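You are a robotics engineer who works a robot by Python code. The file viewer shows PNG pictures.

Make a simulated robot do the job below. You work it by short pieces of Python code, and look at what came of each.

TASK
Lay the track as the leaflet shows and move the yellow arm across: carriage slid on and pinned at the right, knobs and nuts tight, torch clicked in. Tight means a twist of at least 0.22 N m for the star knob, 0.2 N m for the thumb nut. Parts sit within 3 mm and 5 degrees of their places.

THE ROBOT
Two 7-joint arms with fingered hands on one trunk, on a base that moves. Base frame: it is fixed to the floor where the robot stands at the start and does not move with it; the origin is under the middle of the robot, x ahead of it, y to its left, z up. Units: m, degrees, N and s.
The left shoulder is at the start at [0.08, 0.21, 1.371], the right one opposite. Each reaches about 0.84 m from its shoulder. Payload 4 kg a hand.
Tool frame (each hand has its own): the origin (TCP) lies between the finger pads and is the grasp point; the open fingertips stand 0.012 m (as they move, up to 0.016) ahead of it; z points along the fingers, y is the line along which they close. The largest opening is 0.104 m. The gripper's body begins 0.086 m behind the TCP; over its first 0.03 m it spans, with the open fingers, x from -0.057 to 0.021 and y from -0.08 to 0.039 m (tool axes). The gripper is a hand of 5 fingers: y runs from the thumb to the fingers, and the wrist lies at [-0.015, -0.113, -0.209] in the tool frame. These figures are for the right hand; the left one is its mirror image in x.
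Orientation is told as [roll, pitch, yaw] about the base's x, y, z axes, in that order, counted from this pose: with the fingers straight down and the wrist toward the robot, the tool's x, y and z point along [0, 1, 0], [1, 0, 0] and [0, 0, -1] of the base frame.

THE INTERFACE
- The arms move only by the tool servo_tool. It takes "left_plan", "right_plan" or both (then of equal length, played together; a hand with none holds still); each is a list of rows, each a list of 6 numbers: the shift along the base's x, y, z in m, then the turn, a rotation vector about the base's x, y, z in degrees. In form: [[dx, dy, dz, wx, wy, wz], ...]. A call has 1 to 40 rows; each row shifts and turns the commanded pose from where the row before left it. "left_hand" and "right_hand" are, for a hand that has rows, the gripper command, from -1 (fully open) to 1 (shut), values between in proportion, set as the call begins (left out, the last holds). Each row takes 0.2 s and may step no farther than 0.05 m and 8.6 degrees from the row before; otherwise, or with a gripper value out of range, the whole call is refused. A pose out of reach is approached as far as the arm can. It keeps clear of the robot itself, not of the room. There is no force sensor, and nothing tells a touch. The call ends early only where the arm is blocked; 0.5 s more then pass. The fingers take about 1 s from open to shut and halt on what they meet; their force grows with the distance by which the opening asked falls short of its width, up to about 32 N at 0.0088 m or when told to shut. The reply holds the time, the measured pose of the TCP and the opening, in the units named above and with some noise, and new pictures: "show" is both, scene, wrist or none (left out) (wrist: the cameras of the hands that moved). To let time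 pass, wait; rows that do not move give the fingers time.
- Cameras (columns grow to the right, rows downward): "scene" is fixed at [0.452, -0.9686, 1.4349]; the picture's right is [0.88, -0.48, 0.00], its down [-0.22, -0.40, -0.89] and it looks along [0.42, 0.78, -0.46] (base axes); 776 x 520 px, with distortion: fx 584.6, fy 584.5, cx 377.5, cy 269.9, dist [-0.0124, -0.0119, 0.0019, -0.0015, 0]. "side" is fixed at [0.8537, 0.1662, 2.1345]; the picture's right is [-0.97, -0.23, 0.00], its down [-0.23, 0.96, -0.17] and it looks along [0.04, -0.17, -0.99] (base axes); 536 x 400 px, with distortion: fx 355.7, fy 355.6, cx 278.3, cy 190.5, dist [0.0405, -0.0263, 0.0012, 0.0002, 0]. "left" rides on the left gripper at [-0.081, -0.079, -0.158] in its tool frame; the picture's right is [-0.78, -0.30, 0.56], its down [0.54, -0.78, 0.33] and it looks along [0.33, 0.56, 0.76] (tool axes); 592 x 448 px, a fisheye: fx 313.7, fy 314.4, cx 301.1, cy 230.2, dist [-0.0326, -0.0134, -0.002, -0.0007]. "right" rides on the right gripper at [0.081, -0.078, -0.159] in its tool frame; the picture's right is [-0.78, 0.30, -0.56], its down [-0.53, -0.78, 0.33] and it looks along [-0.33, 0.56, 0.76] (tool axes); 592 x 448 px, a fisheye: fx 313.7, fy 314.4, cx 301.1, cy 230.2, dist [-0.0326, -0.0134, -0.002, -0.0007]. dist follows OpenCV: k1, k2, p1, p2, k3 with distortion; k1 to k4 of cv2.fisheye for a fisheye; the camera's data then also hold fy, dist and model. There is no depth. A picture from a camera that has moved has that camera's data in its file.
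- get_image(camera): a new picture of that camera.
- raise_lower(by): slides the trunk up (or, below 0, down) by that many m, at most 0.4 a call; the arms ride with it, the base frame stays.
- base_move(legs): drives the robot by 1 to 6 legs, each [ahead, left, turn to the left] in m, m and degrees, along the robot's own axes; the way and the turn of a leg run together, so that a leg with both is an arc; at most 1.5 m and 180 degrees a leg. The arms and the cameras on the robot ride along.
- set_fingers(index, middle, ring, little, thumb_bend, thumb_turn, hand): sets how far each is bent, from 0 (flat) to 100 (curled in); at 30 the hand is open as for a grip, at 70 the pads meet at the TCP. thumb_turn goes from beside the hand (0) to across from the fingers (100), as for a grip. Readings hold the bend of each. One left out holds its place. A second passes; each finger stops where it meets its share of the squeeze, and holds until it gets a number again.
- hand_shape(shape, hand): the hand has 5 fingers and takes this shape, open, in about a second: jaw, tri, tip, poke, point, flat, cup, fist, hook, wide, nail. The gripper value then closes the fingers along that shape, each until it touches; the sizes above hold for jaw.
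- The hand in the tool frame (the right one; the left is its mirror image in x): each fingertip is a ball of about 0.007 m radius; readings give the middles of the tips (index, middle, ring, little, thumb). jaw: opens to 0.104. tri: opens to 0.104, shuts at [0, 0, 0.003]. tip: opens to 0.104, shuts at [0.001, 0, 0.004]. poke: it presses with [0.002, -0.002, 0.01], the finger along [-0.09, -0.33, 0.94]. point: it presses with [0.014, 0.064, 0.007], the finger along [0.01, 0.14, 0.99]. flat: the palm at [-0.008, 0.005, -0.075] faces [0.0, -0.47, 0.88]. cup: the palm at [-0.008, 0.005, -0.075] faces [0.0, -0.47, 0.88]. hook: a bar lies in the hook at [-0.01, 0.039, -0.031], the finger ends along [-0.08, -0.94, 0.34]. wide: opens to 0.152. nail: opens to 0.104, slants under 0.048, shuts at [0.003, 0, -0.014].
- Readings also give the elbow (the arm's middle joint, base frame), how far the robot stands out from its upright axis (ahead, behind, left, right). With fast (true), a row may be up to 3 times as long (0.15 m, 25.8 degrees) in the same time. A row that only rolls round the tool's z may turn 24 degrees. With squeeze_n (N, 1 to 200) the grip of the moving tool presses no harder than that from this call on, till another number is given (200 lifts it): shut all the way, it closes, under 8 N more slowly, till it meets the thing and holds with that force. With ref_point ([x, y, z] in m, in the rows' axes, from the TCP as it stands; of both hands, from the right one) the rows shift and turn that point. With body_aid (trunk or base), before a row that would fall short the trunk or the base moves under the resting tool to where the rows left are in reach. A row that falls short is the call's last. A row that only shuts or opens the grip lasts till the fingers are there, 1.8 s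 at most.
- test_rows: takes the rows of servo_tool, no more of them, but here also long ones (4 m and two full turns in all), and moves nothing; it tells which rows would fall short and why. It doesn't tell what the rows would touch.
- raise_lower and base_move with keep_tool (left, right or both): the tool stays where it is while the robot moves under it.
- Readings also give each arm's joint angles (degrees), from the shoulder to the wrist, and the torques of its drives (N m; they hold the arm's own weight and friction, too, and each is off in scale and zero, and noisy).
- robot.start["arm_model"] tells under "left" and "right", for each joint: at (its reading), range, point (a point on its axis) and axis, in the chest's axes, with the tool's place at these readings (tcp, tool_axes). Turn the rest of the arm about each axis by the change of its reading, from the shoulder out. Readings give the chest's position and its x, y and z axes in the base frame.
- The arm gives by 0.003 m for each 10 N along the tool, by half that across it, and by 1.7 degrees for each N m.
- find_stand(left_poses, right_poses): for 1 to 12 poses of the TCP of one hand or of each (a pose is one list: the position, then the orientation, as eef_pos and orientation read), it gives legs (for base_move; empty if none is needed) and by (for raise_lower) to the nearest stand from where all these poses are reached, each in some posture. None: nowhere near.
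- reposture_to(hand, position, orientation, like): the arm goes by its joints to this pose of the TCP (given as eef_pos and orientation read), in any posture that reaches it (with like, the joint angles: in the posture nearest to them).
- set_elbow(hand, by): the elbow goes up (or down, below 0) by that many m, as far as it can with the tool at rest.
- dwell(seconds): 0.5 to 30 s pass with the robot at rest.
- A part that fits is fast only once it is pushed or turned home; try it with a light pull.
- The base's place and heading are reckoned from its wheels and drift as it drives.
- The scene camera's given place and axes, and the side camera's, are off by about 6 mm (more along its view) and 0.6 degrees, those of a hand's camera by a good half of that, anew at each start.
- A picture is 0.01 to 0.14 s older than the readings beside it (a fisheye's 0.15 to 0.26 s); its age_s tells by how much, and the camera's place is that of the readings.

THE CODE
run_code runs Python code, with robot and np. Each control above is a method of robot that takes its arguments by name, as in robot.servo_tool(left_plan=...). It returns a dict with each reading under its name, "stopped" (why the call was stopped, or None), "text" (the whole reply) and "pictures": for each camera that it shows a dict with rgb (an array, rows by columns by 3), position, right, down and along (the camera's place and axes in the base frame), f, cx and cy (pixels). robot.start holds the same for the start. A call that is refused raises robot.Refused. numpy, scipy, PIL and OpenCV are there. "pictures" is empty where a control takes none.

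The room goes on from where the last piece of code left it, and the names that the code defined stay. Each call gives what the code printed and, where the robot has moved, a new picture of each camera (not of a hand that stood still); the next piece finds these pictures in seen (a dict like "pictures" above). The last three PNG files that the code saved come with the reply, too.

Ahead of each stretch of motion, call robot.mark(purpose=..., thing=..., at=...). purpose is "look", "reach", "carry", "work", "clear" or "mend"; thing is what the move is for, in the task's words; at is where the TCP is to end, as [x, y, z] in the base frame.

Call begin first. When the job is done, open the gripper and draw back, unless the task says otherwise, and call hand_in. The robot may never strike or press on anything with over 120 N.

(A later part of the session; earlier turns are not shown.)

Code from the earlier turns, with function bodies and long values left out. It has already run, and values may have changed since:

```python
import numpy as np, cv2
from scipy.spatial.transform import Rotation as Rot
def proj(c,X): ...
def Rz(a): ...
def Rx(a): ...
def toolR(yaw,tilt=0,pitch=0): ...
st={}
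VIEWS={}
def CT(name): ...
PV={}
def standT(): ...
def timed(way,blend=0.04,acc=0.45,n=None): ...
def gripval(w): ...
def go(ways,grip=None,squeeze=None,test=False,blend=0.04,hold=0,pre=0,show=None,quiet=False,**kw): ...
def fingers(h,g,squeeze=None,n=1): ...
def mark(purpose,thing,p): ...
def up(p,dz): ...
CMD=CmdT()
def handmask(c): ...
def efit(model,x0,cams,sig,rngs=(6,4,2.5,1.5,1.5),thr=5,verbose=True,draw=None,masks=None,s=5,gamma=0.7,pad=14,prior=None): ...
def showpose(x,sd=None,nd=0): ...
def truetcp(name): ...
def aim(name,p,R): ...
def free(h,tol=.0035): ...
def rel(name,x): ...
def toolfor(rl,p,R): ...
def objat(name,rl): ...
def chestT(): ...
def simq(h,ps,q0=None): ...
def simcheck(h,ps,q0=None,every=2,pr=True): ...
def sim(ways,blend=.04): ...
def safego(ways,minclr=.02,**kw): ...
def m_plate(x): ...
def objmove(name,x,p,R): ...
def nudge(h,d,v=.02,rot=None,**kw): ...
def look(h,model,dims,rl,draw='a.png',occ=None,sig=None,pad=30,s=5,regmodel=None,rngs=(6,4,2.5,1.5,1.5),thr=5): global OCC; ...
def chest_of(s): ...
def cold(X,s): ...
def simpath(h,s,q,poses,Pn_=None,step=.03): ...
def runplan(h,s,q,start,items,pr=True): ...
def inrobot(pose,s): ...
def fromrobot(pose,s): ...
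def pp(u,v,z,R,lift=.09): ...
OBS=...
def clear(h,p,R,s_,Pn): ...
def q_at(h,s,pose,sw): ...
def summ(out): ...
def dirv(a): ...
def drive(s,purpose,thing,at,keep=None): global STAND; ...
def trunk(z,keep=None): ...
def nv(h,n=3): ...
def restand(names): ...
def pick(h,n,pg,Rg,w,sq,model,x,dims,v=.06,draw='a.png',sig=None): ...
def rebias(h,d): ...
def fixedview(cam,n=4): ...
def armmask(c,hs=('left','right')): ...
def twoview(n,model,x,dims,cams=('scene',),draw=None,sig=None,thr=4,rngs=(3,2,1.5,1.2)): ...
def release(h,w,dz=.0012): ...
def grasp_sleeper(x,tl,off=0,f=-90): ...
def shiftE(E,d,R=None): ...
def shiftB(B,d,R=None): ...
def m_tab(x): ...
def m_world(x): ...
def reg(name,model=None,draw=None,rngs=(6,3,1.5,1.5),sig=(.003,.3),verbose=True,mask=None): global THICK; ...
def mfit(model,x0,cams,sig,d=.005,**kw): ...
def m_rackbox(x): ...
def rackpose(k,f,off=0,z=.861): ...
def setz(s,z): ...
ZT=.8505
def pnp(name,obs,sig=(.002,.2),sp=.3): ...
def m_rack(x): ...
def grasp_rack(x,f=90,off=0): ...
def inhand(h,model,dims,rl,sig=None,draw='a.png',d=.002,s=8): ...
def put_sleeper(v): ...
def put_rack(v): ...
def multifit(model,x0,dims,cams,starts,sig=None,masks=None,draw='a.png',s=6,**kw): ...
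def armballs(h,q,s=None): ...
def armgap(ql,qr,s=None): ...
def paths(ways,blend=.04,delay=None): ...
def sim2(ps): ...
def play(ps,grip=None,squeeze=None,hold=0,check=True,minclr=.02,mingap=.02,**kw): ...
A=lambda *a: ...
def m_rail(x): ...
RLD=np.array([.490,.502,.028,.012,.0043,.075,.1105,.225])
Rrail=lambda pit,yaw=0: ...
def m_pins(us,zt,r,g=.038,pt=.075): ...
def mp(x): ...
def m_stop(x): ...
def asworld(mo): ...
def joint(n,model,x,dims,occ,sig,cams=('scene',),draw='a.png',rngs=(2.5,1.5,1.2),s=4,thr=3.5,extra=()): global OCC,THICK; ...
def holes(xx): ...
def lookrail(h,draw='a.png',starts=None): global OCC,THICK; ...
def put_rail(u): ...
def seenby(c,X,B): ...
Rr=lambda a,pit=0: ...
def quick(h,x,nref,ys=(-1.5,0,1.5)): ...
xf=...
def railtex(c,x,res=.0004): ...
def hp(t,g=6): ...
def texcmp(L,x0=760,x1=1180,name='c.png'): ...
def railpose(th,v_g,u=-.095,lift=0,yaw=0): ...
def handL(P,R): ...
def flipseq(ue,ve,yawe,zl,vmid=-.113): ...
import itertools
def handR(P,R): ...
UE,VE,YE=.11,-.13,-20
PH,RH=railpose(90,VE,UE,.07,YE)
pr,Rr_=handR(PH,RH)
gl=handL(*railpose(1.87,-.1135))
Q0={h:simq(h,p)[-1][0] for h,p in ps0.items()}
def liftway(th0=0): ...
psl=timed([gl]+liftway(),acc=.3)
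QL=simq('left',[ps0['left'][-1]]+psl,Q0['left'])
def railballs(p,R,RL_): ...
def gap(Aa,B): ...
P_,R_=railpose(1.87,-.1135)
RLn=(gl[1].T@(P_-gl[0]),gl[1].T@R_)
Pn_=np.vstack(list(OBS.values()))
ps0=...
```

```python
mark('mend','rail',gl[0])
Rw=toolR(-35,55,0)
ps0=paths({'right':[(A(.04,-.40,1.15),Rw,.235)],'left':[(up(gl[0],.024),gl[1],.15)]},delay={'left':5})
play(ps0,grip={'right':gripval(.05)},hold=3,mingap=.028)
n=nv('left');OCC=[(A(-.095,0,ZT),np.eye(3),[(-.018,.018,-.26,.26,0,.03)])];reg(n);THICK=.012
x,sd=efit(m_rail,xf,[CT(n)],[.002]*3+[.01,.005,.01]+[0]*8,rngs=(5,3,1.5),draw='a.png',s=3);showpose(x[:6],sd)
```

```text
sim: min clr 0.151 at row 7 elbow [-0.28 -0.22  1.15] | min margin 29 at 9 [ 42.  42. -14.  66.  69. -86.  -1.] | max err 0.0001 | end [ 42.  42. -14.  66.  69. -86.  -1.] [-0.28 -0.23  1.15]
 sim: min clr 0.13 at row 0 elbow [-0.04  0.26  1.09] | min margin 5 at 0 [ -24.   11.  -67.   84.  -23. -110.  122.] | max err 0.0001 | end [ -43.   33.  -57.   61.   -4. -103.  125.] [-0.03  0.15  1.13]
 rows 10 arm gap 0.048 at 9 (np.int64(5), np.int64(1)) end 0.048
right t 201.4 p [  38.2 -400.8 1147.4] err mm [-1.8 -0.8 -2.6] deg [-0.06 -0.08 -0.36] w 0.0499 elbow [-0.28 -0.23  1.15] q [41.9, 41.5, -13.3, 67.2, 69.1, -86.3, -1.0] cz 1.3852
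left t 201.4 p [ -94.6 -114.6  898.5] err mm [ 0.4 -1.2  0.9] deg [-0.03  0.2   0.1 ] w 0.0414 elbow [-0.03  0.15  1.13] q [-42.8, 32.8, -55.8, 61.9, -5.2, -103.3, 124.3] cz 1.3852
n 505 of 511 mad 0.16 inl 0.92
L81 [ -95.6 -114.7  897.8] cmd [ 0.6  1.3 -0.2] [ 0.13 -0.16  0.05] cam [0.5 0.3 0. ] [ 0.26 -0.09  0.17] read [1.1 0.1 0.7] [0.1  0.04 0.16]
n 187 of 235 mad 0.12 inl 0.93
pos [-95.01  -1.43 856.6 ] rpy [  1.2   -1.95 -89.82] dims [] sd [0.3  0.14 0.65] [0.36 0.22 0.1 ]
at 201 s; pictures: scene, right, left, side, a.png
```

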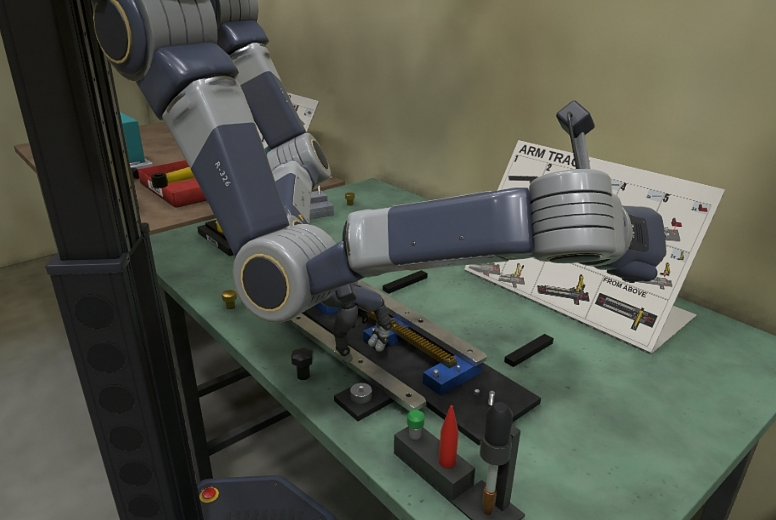

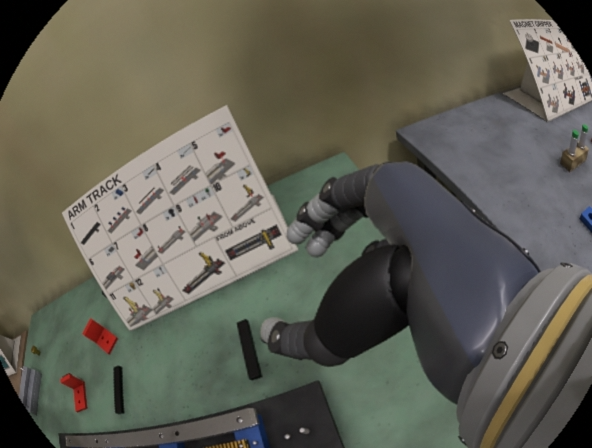

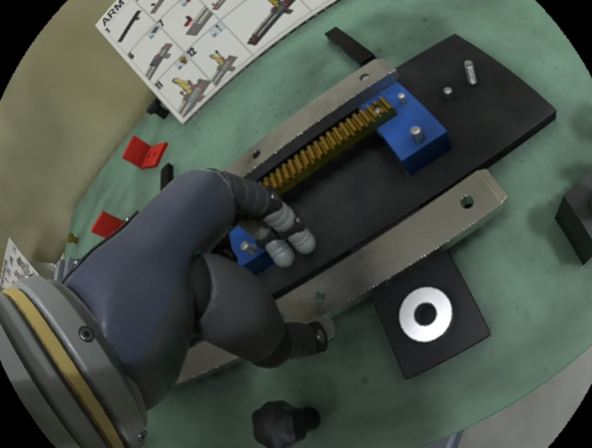

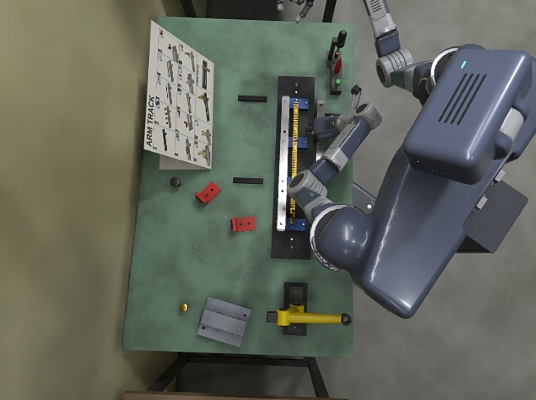

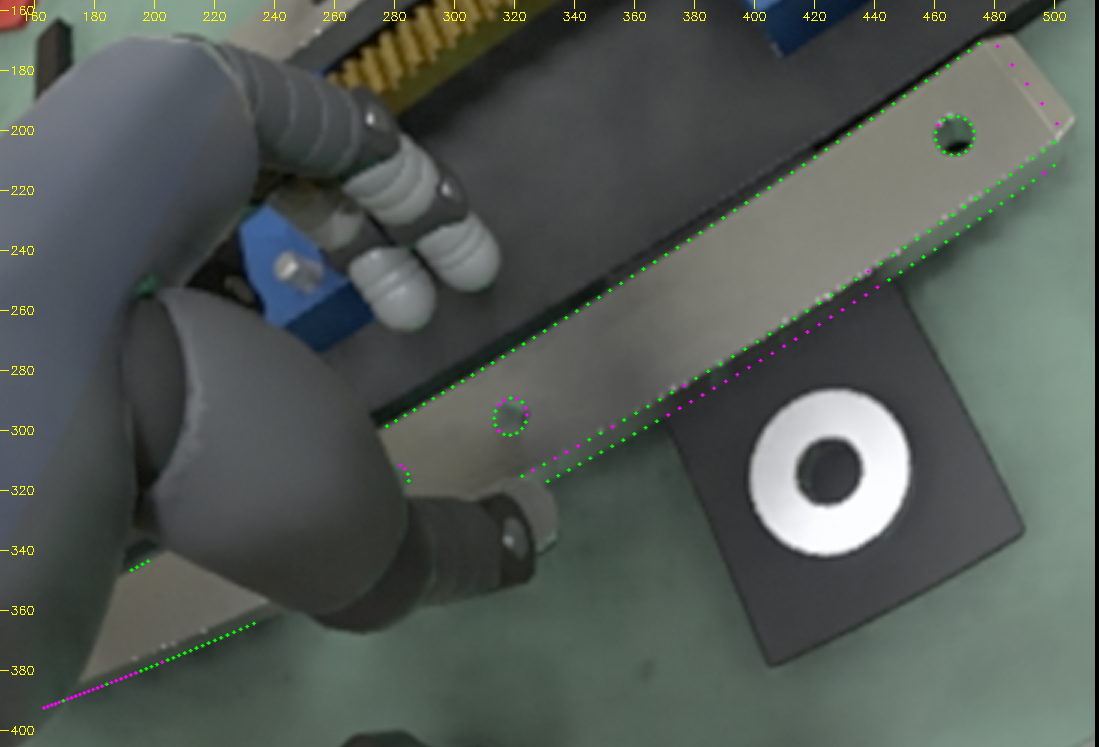

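```python
RLD[0]=.485
p,R=aim(n,A(-.0952,-.1135,.8715),gl[1]);print(p)
go({'left':[(p,R,.05)]},hold=1)
if free('left'):
    fingers('left',gripval(.0202),200,n=3)
    m=nv('left');PV[m]=PV.get(n,np.zeros(6)).copy();reg(m);THICK=.012
    xx=multifit(m_rail,xf,RLD,[CT(m)],[(a_,0,0,0,0,c_) for a_ in(-2,0,2) for c_ in(-.5,0,.5)],sig=[.002]*3+[.01,.01,.02],s=3)
    RLF=rel(m,xx);print(RLF,RLn)
```

```text
[-0.0946 -0.1122  0.8713]
left t 202.5 p [ -95.2 -112.7  873.6] err mm [-0.7 -0.5  2.3] deg [0.04 0.06 0.15] w 0.0417 elbow [-0.04  0.15  1.12] q [-44.6, 32.3, -55.5, 56.8, -5.3, -99.2, 126.1] cz 1.3848
left t 204.2 p [ -94.6 -113.4  872.5] err mm [ 0.  -1.2  1.2] deg [0.04 0.16 0.05] w 0.0238 elbow [-0.04  0.15  1.12] q [-44.6, 32.3, -55.4, 56.8, -5.2, -99.0, 126.1] cz 1.3841
[61.0, 62.0, 100.0, 100.0, 60.0, 100.0] [[-0.0092, 0.0187, 0.0039], [0.0089, 0.0177, 0.0041], [0.0239, -0.0059, -0.0635], [0.0352, -0.0065, -0.0696], [0.0004, -0.0187, 0.0027]]
n 462 of 467 mad 0.17 inl 0.89
L82 [ -93.8 -113.2  871.4] cmd [-0.7  1.  -0.1] [ 0.09 -0.22  0.07] cam [-1.  -1.1  0.8] [ 0.06 -0.    0.15] read [-0.7 -0.2  1.1] [ 0.13 -0.06  0.12]
154.3 [-93.8  -1.4 856.5] [  0.9  -2.  -89.6]
154.3 [-93.8  -1.4 856.6] [  0.9  -2.  -89.6]
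154.3 [-93.7  -1.5 856.3] [  1.   -2.  -89.6]
154.3 [-93.7  -1.5 856.3] [  1.   -2.1 -89.6]
n 170 of 198 mad 0.09 inl 0.97
pos [-93.53  -1.48 855.96] rpy [  1.13  -2.14 -89.64] dims [] sd [0.41 0.13 0.91] [0.31 0.3  0.14]
(array([0.1122, 0.0001, 0.0119]), array([[-1.    ,  0.0067,  0.0052],
       [ 0.0067,  1.    , -0.0036],
       [-0.0052, -0.0036, -1.    ]])) (array([ 0.112 , -0.0002,  0.0115]), array([[-1.    ,  0.    , -0.    ],
       [ 0.    ,  0.9998,  0.0175],
       [ 0.    ,  0.0175, -0.9998]]))
at 204 s; pictures: scene, left, side, a.png
```

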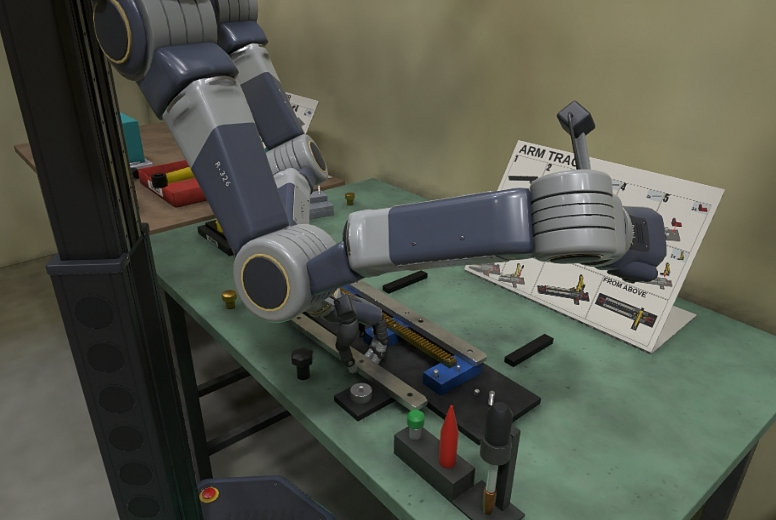

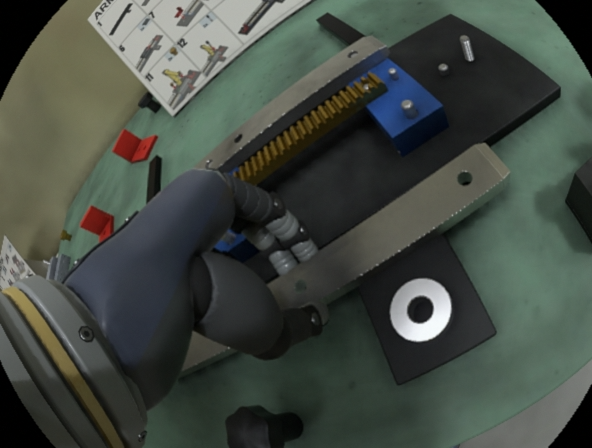

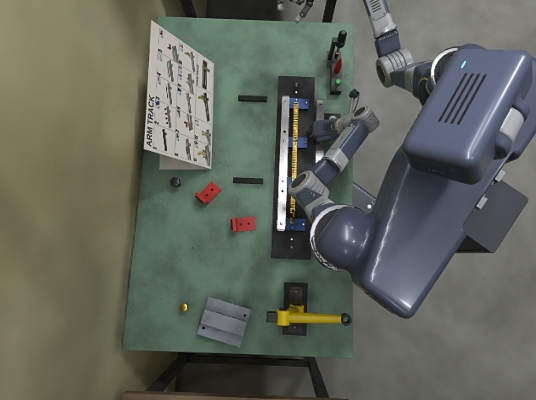

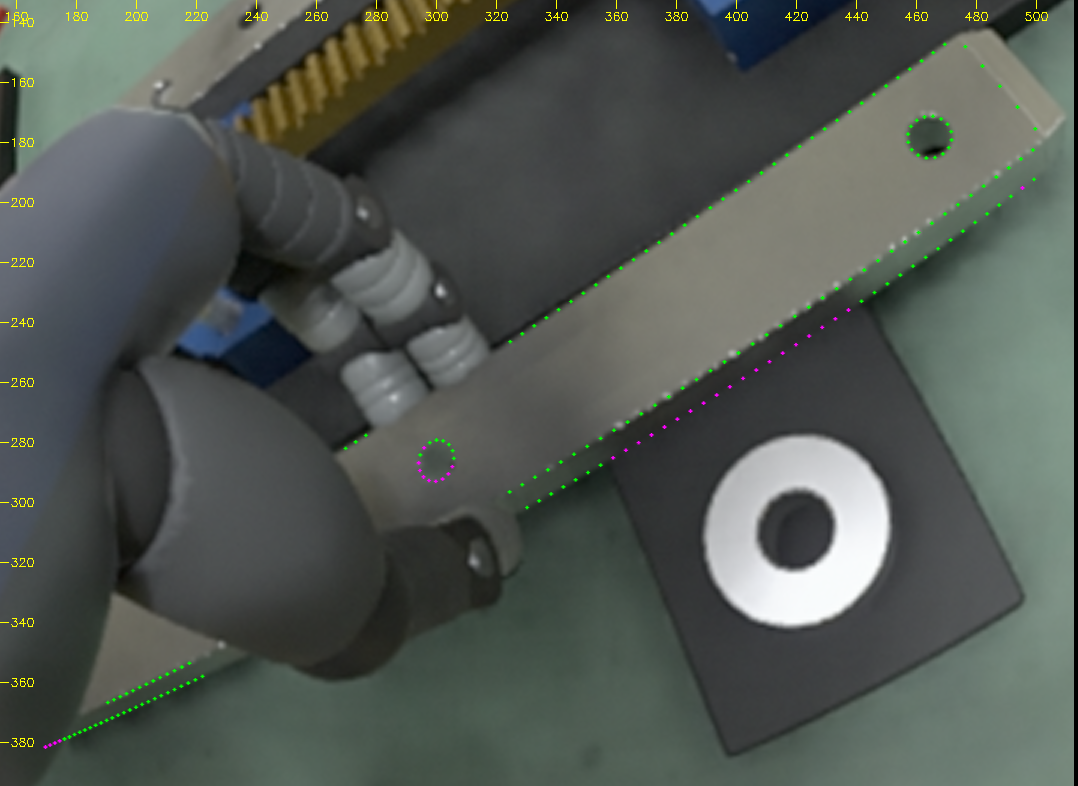

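```python
RL=RLF;mark('mend','rail',handL(PH,RH)[0])
dL=CMD['left'][0]-gl[0]+[0,0,.0008];print(dL)
W=[(w[0]+dL*[0,0,1],)+w[1:] for w in liftway()]
ps={'left':timed([CMD['left']]+W[:4],acc=.3)}
play(ps,hold=2,mingap=.025)
def railcheck(h,RL,draw='a.png',P=(-6,-3,0,3,6),Y=(-3,0,3)):
    global THICK
    m=nv(h);THICK=.012;p,R=truetcp(m);P0,R0=p+R@RL[0],R@RL[1];best=None
    def mod(x):
        mo=m_rail(np.r_[np.zeros(6),x[6:]]);Rn=R0@Rot.from_rotvec(x[3:6]).as_matrix();g=R0.T@(p-P0)
        return p-Rn@g+R0@x[:3],Rn,mo[2],mo[3]
    for p_ in P:
        for y_ in Y:
            try: x,sd=efit(mod,np.r_[0,0,0,0,np.radians(p_),np.radians(y_),RLD],[CT(m)],[.002]*3+[.04]*3+[0]*8,verbose=False)
            except Exception: continue
            if best is None or LASTINL>best[0]: best=(LASTINL,x)
    x,sd=efit(mod,best[1],[CT(m)],[.002]*3+[.04]*3+[0]*8,rngs=(1.5,1.2),draw=draw,s=3);print('slip',(x[:3]*1000).round(1),np.degrees(x[3:6]).round(1))
    Pn,Rn=mod(x)[:2];print('centre',Pn.round(4),'axis',Rn[:,0].round(3),'ends',(Pn-Rn[:,0]*.251).round(3),(Pn+Rn[:,0]*.251).round(3))
    return m,Pn,Rn,(R.T@(Pn-p),R.T@Rn)
m,Pn,Rn,RL2=railcheck('left',RL)
```

```text
[ 0.0004  0.0012 -0.0015]
 sim: min clr 0.154 at row 6 elbow [-0.01  0.18  1.11] | min margin 7 at 7 [ -31.   27.  -62.   93.  -24. -108.  128.] | max err 0.0001 | end [ -31.   27.  -62.   93.  -24. -108.  128.] [-0.01  0.18  1.11]
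 rows 8 arm gap 0.037 at 5 (np.int64(5), np.int64(1)) end 0.039
left t 206.7 p [ -94.8 -138.5 1039.3] err mm [ 0.2 -1.   0.5] deg [ 0.2   0.17 -0.06] w 0.0233 elbow [-0.01  0.18  1.12] q [-31.0, 28.5, -63.7, 93.3, -22.6, -108.6, 129.3] cz 1.3838
n 173 of 194 mad 0.15 inl 0.94
slip [-0.3 -0.4 -0.7] [-0.1 -0.1 -0.7]
centre [-0.0927 -0.0471  0.9732] axis [-0.006 -0.866  0.5  ] ends [-0.091  0.17   0.848] [-0.094 -0.264  1.099]
at 207 s; pictures: scene, left, side, a.png
```

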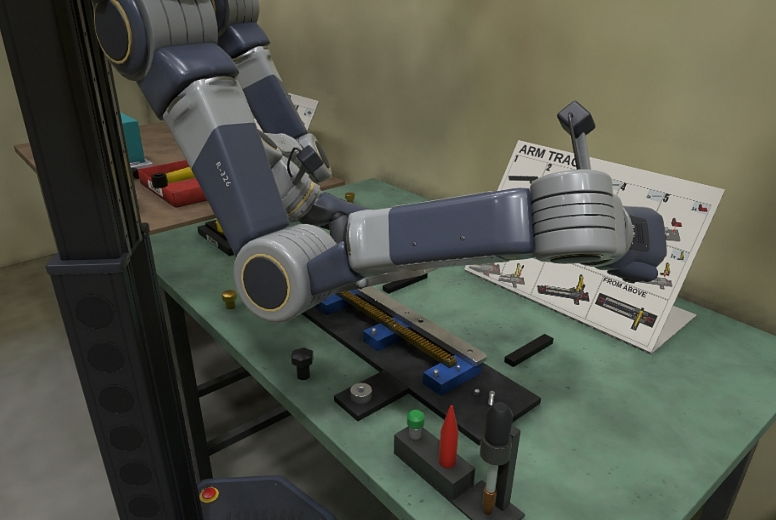

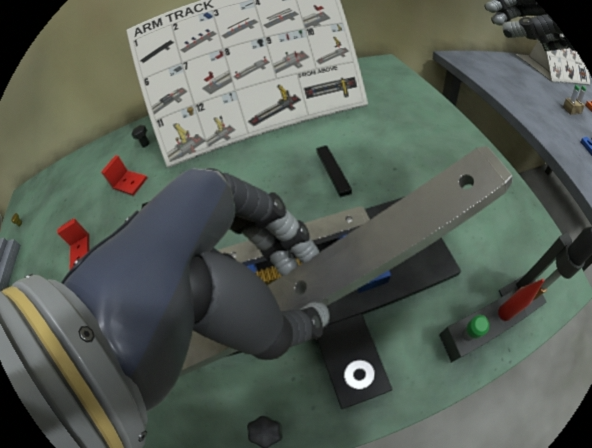

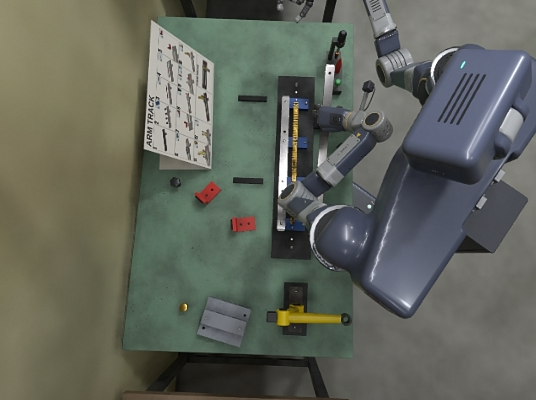

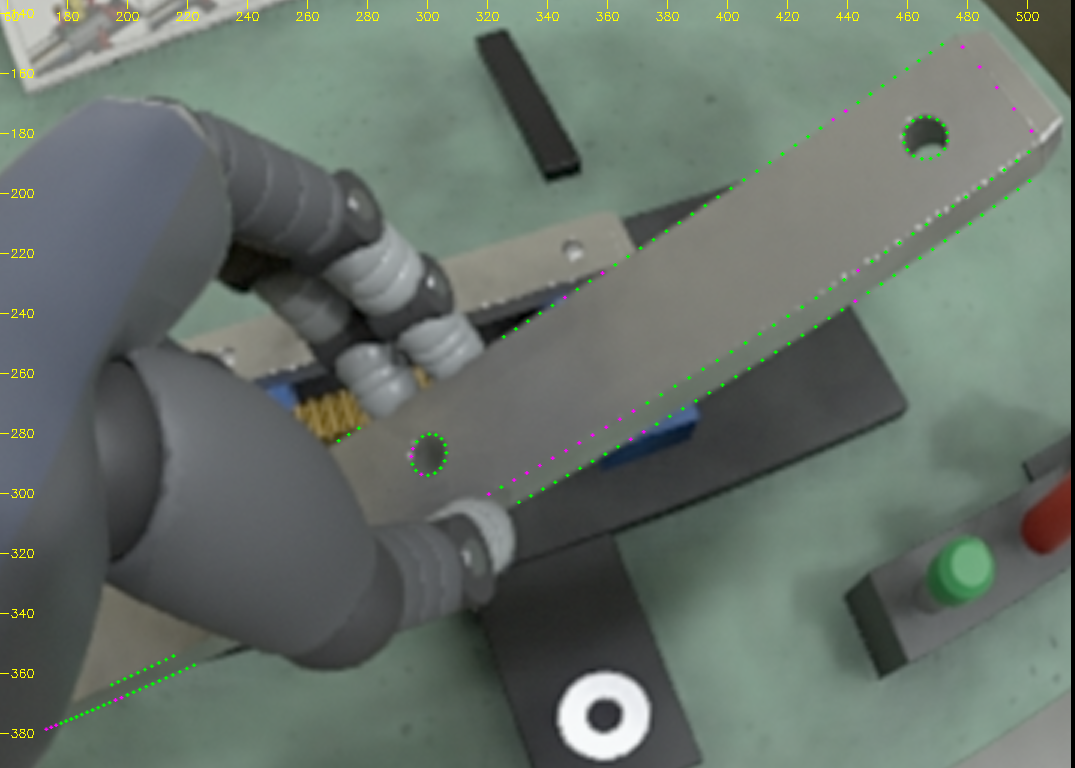

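```python
ps={'left':timed([CMD['left']]+W[4:-1],acc=.25)}
play(ps,hold=3,mingap=.025)
m,Pn,Rn,RL2=railcheck('left',RL)
```

```text
sim: min clr 0.151 at row 8 elbow [0.01 0.21 1.11] | min margin 7 at 1 [ -29.   28.  -65.   98.  -26. -108.  130.] | max err 0.0001 | end [-15.  27. -79. 114. -57. -86. 153.] [0.02 0.21 1.12]
 rows 12 arm gap 0.039 at 0 (np.int64(5), np.int64(1)) end 0.069
left t 209.8 p [ -90.7 -165.5 1274.5] err mm [-1.  -1.   0.3] deg [ 0.51  0.09 -0.06] w 0.0239 elbow [0.02 0.2  1.12] q [-15.5, 27.6, -78.9, 114.0, -57.1, -87.4, 152.9] cz 1.384
n 182 of 198 mad 0.1 inl 0.93
slip [-0.8 -0.2 -1.1] [-0.4  2.  -0.4]
centre [-0.0898 -0.1718  1.1597] axis [ 0.    -0.056  0.998] ends [-0.09  -0.158  0.909] [-0.09  -0.186  1.41 ]
at 210 s; pictures: scene, left, side, a.png
```

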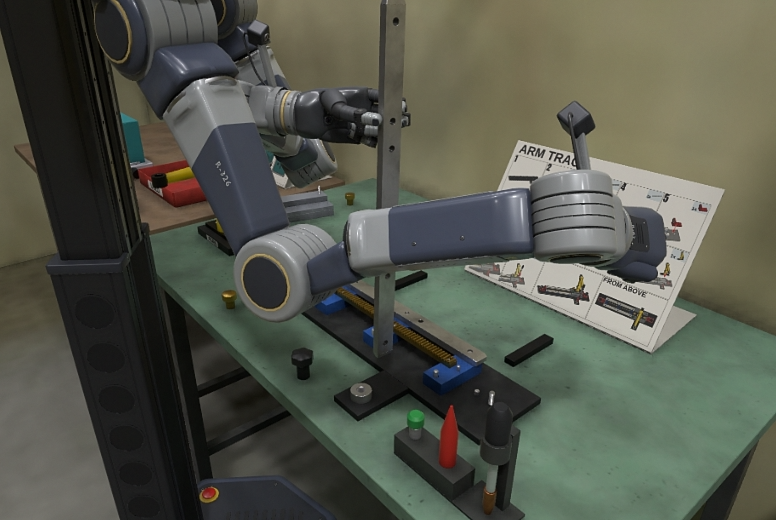

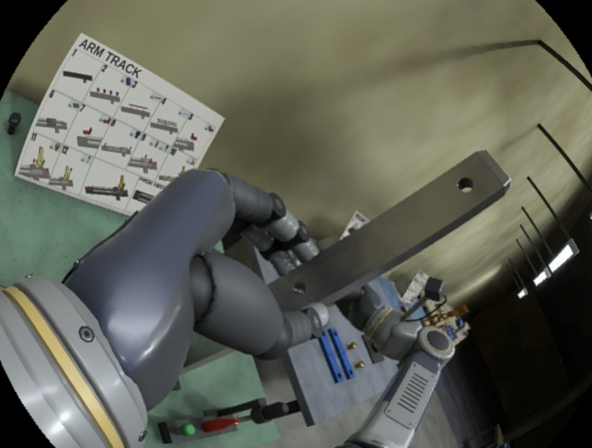

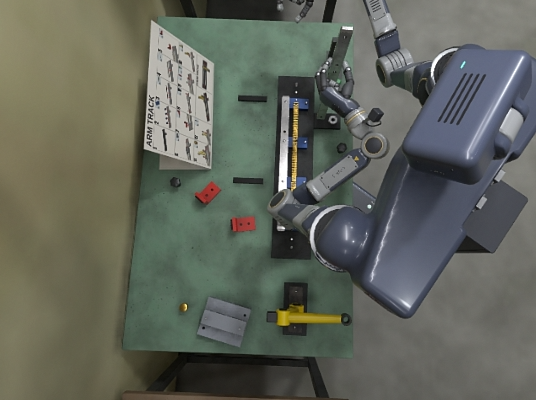

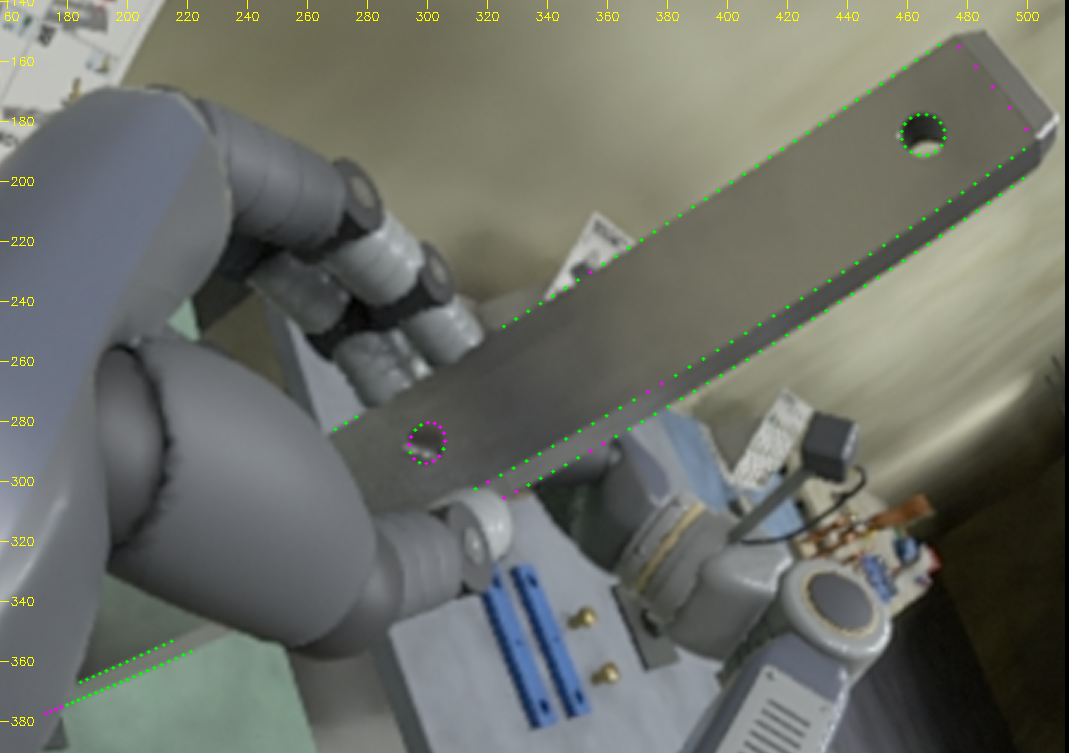

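```python
RL=RL2
pL,RLh=toolfor(RL,PH,RH);pl,Rl=CMD['left']
ps=paths({'left':[(pl+[.02,.005,.012],Rl,.08,.015),(pL,RLh,.15)],'right':[(pr-Rr_[:,2]*.11,Rr_,.18,.04),(pr-Rr_[:,2]*.04,Rr_,.12)]},delay={'right':3})
QR=simq('right',ps['right']);print(min(gap(railballs(p,R,RL),armballs('right',q[0])) for (p,R),q in zip(ps['left'][1:],QR)))
play(ps,hold=4,mingap=.025)
m,Pn,Rn,RL2=railcheck('left',RL,draw=None,P=(-2,0,2),Y=(-2,0,2))
n=nv('right');pt,Rt=truetcp(n)
Pf,Rf=Pn+Rn@[0,0,.012],Rn@Rx(np.pi)
m2,Pr,Rr2,RLr=railcheck('right',(Rt.T@(Pf-pt),Rt.T@Rf),P=(-1,0,1),Y=(-1,0,1));print(RLr)
```

```text
0.005072974785211674
 sim: min clr 0.116 at row 6 elbow [0.11 0.37 1.17] | min margin 14 at 8 [  56.   49. -100.  119.  -20.  -26.  158.] | max err 0.0001 | end [  56.   49. -100.  119.  -20.  -26.  158.] [0.13 0.4  1.19]
 sim: min clr 0.095 at row 8 elbow [-0.28 -0.16  1.11] | min margin 25 at 7 [ 34.  31. -10.  70.  87. -90.   5.] | max err 0.0001 | end [ 24.  19. -12.  80.  92. -80.   8.] [-0.29 -0.12  1.09]
 rows 13 arm gap 0.074 at 12 (np.int64(7), np.int64(7)) end 0.074
left t 214.0 p [ 112.1 -126.2 1284.5] err mm [ 1.2 -0.6  0. ] deg [ 0.18 -0.16 -0.08] w 0.024 elbow [0.11 0.4  1.18] q [57.1, 45.0, -98.0, 119.4, -12.7, -25.5, 146.8] cz 1.3843
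right t 214.0 p [  94.3 -174.7 1170.9] err mm [ 0.6 -0.  -0.6] deg [-0.15  0.16 -0.36] w 0.0499 elbow [-0.28 -0.11  1.09] q [23.5, 17.7, -10.9, 81.1, 91.7, -80.4, 8.5] cz 1.3843
n 170 of 199 mad 0.11 inl 0.95
slip [-0.2 -0.1  0.5] [-1.  -1.2  0.1]
centre [ 0.1077 -0.1389  1.1733] axis [0.008 0.014 1.   ] ends [ 0.106 -0.142  0.922] [ 0.11  -0.135  1.424]
n 336 of 383 mad 0.08 inl 0.99
slip [ 1.   0.3 -2.6] [ 0.1 -0.5  0.1]
centre [ 0.1127 -0.1252  1.1744] axis [0.003 0.006 1.   ] ends [ 0.112 -0.127  0.923] [ 0.114 -0.124  1.425]
(array([0.003 , 0.0014, 0.0524]), array([[ 1.    ,  0.0005,  0.0051],
       [ 0.0006, -0.9999, -0.0122],
       [ 0.0051,  0.0122, -0.9999]]))
at 214 s; pictures: scene, right, left, side, a.png
```

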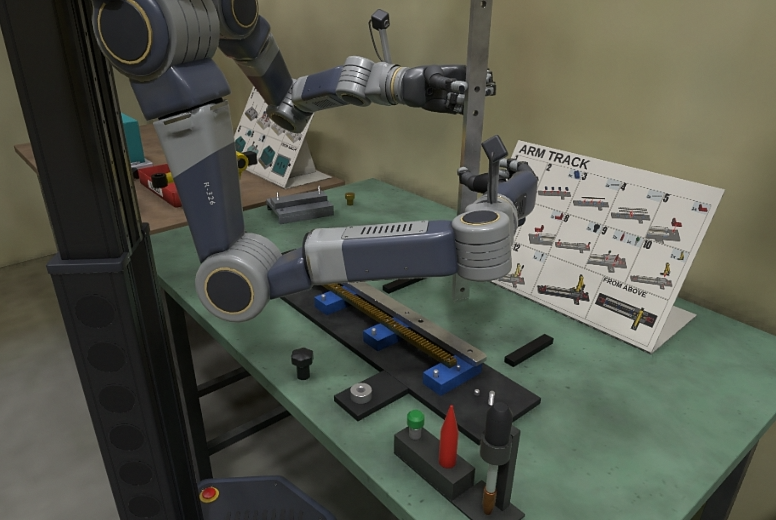

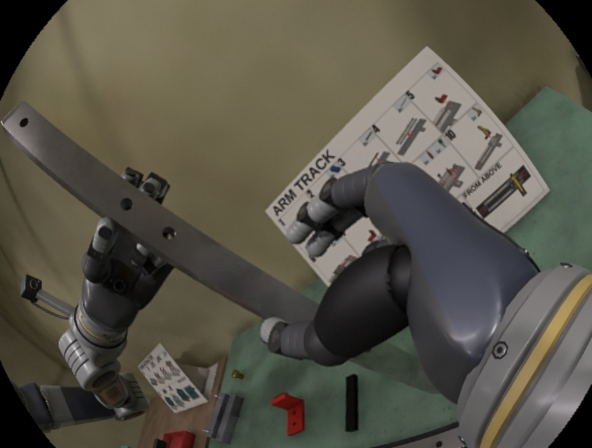

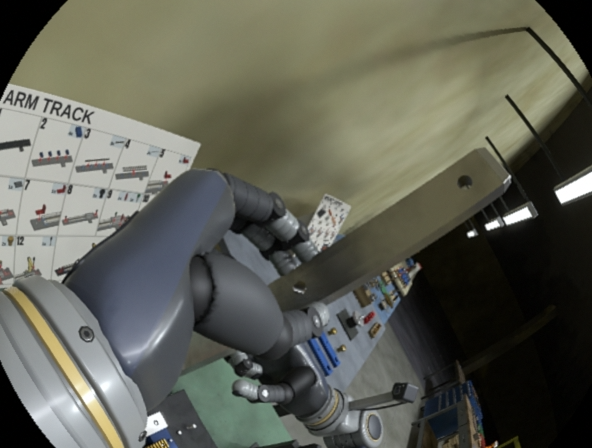

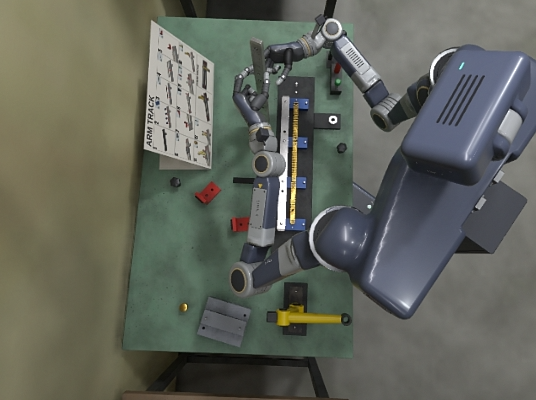

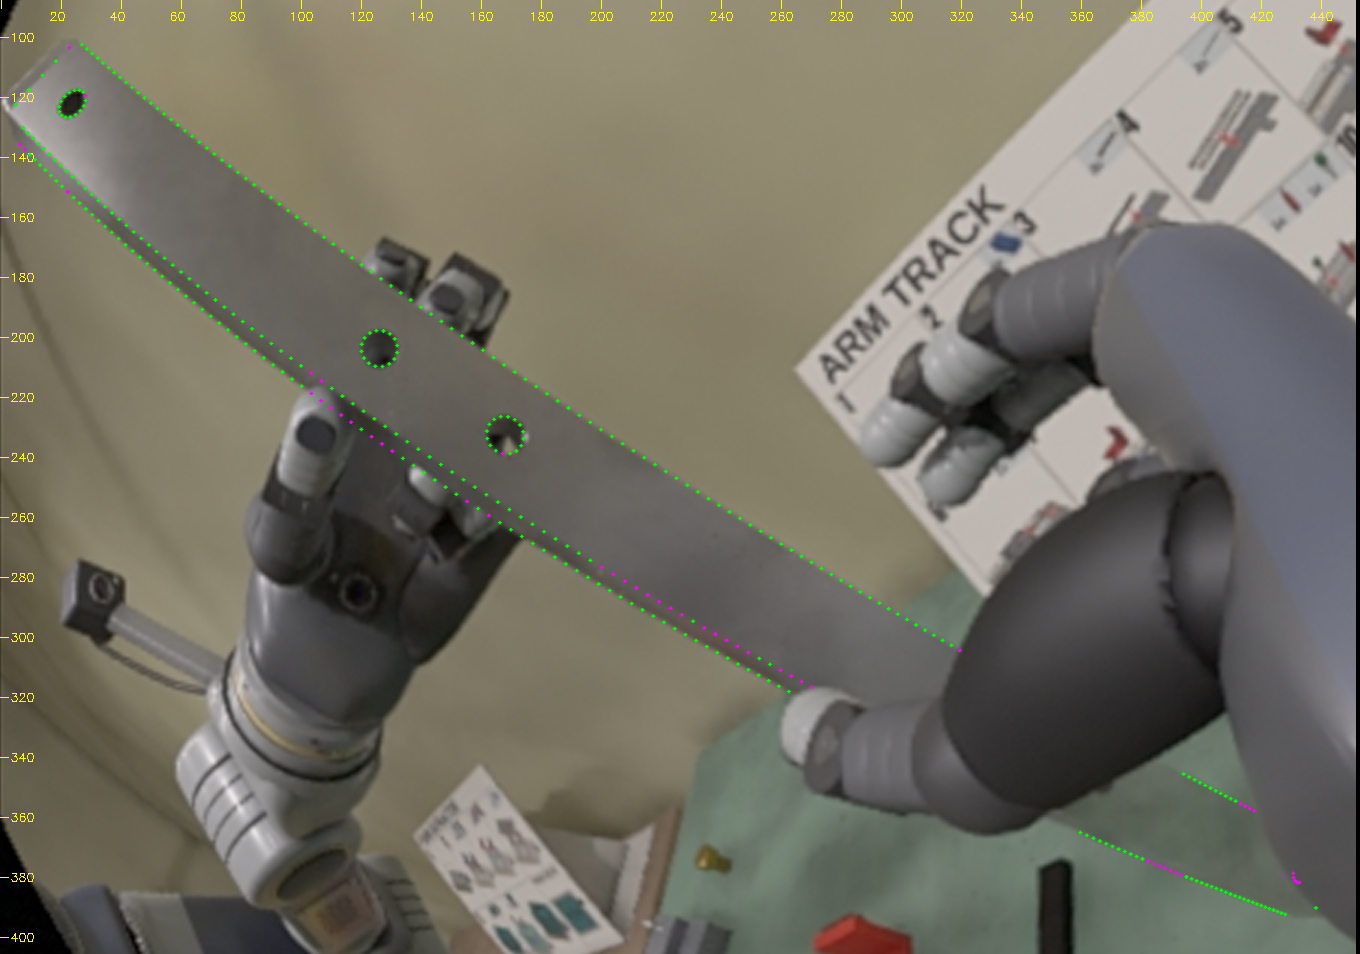

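```python
mark('mend','rail',pr)
RLt=(A(.0004,0,.0112),RLr[1]);p,R=aim(m2,*toolfor(RLt,Pr,Rr2));R=CMD['right'][1]
go({'right':[(p,R,.06)]},hold=2)
m2,Pr,Rr2,RLr=railcheck('right',RLt,P=(0,),Y=(-1,0,1),draw=None);print(RLr[0])
if np.abs(RLr[0]-RLt[0]).max()<.0016 or (abs(RLr[0][0]-.0004)<.0012 and abs(RLr[0][1])<.003 and abs(RLr[0][2]-.0112)<.0013):
    fingers('right',gripval(.019),200,n=3)
    m2,Pr,Rr2,RLr=railcheck('right',RLr,P=(-1,0,1),Y=(-1,0,1));print(RLr)
```

```text
right t 215.5 p [ 108.  -135.5 1172.2] err mm [-1.4  1.  -1.9] deg [-0.15  0.16 -0.36] w 0.0499 elbow [-0.3  -0.1   1.09] q [19.4, 14.6, -12.7, 85.4, 90.4, -74.5, 9.9] cz 1.3843
n 304 of 357 mad 0.12 inl 0.98
slip [-0.   0.6  2.5] [ 0.4  0.2 -0.2]
centre [ 0.1124 -0.1268  1.175 ] axis [0.009 0.011 1.   ] ends [ 0.11  -0.129  0.924] [ 0.115 -0.124  1.426]
[ 0.0003 -0.0007  0.0088]
at 216 s; pictures: scene, right, side
```

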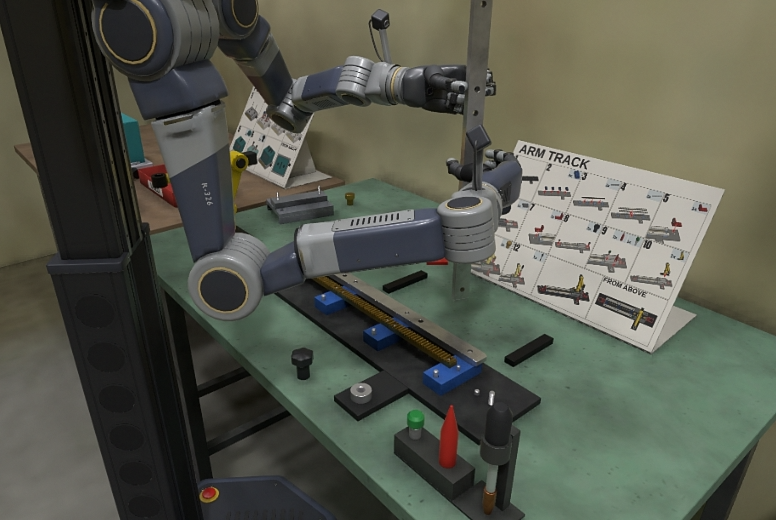

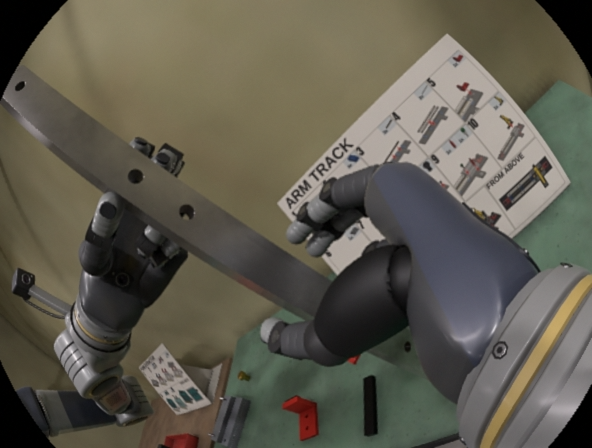

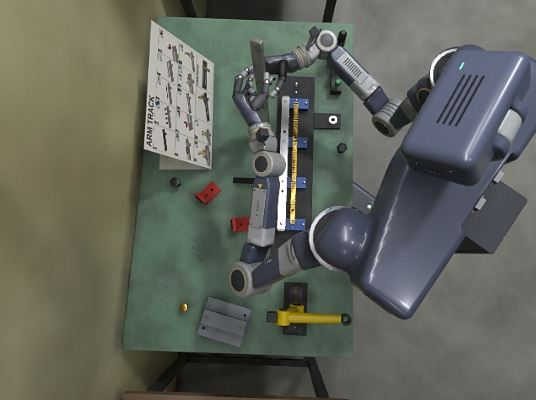

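```python
p,R=CMD['right'];go({'right':[(p-R[:,2]*.0019,R,.02)]},hold=1)
fingers('right',gripval(.019),200,n=3)
m2,Pr,Rr2,RLr=railcheck('right',RLt,P=(-1,0,1),Y=(-1,0,1));print(RLr)
```

```text
right t 216.1 p [ 108.5 -137.6 1171.9] err mm [-0.2  0.7 -2.2] deg [-0.09  0.03 -0.36] w 0.0499 elbow [-0.29 -0.1   1.09] q [19.6, 14.9, -12.6, 85.1, 90.5, -74.7, 9.9] cz 1.3843
right t 217.8 p [ 108.4 -137.4 1172. ] err mm [-0.4  0.9 -2.1] deg [-0.15  0.16 -0.36] w 0.0233 elbow [-0.29 -0.1   1.09] q [19.5, 14.9, -12.6, 85.1, 90.5, -74.7, 9.9] cz 1.3843
[62.0, 62.0, 100.0, 100.0, 60.0, 100.0] [[0.0082, 0.018, 0.0034], [-0.0084, 0.0197, 0.0028], [-0.0249, -0.0065, -0.0643], [-0.0361, -0.0065, -0.0688], [-0.0003, -0.0195, 0.002]]
n 284 of 322 mad 0.1 inl 0.95
slip [-1.  -1.9  0.8] [0.5 0.6 0.9]
centre [ 0.114  -0.1285  1.1722] axis [-0.007  0.021  1.   ] ends [ 0.116 -0.134  0.921] [ 0.112 -0.123  1.423]
(array([-0.0007,  0.0018,  0.0104]), array([[ 0.9998, -0.0148,  0.0152],
       [-0.0148, -0.9999, -0.0031],
       [ 0.0153,  0.0029, -0.9999]]))
at 218 s; pictures: scene, right, side, a.png
```

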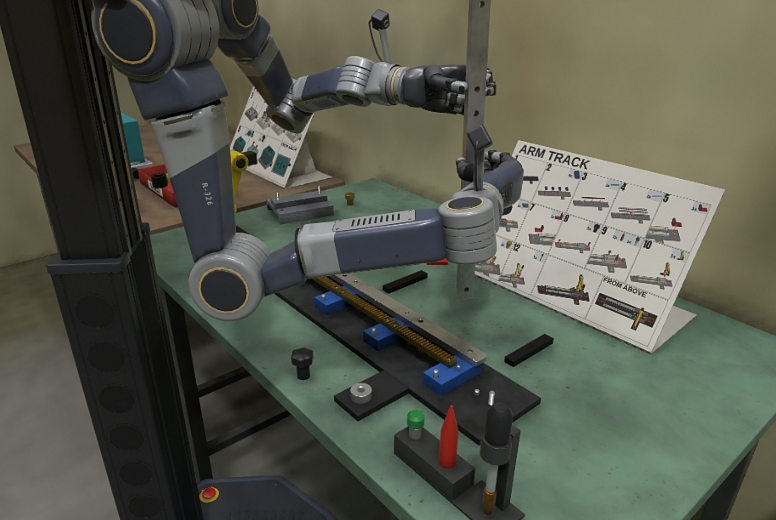

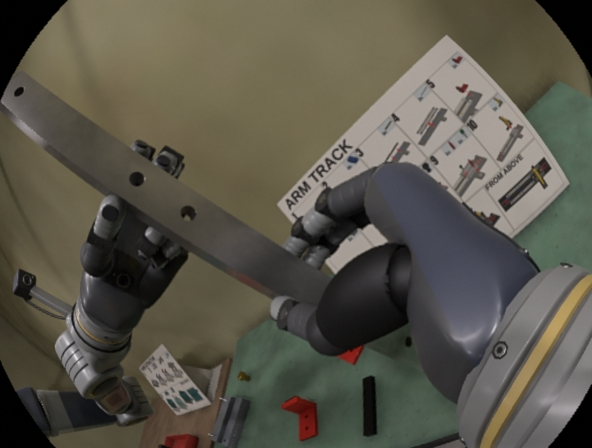

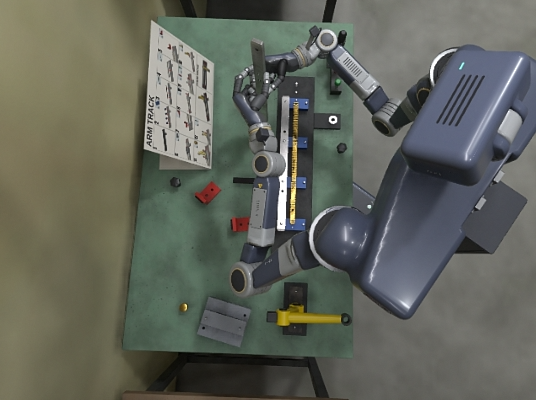

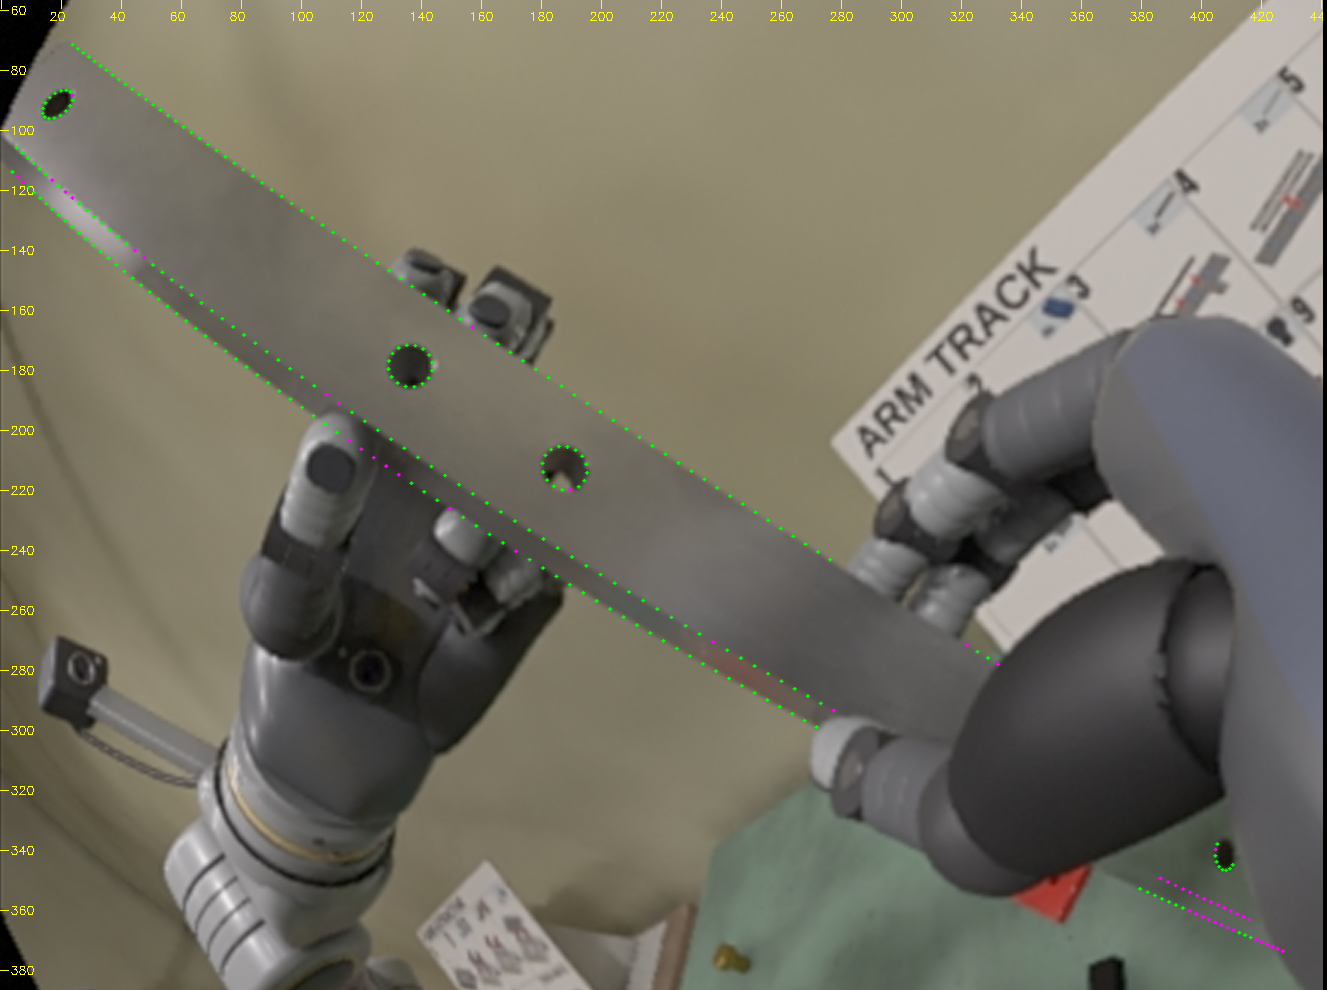

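```python
fingers('left',gripval(.05),200,n=2)
m2,Pr,Rr2,RLr=railcheck('right',RLr,P=(-2,0,2),Y=(-2,0,2),draw=None);print(RLr)
for k,c in VIEWS.items():
    if c['cam'] in('left','right'):
        cc=CT(k);X=A(.218,.557,.885);uv=proj(cc,X)[0];d=np.linalg.norm(cc['position']-X)
        if 20<uv[0]<570 and 20<uv[1]<430 and (X-cc['position'])@cc['along']>0 and d<.62 and not handmask(cc)[int(uv[1]),int(uv[0])]: print(k,uv.round(),round(d,2),cc['position'].round(2),end=' | ')
```

```text
left t 219.6 p [ 112.  -126.5 1284.6] err mm [ 1.1 -0.9  0.1] deg [ 0.18 -0.16 -0.08] w 0.0495 elbow [0.11 0.39 1.17] q [57.0, 44.9, -97.9, 119.3, -12.7, -25.5, 146.8] cz 1.3843
[50.0, 51.0, 95.0, 97.0, 50.0, 100.0] [[-0.0085, 0.0316, 0.0042], [0.0085, 0.0316, 0.0042], [0.0244, -0.0057, -0.0551], [0.0379, -0.0073, -0.0632], [-0.0001, -0.0332, 0.0028]]
n 265 of 288 mad 0.11 inl 0.98
slip [-1.1  0.1 -0.8] [0.4 0.4 3. ]
centre [ 0.1141 -0.1278  1.1704] axis [-0.053  0.046  0.998] ends [ 0.127 -0.139  0.92 ] [ 0.101 -0.116  1.421]
(array([-0.0018,  0.0016,  0.0112]), array([[ 0.9975, -0.0667,  0.0216],
       [-0.0668, -0.9978,  0.003 ],
       [ 0.0214, -0.0045, -0.9998]]))
L64 [192. 152.] 0.32 [0.37 0.3  1.02] |
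at 220 s; pictures: scene, left, side
```

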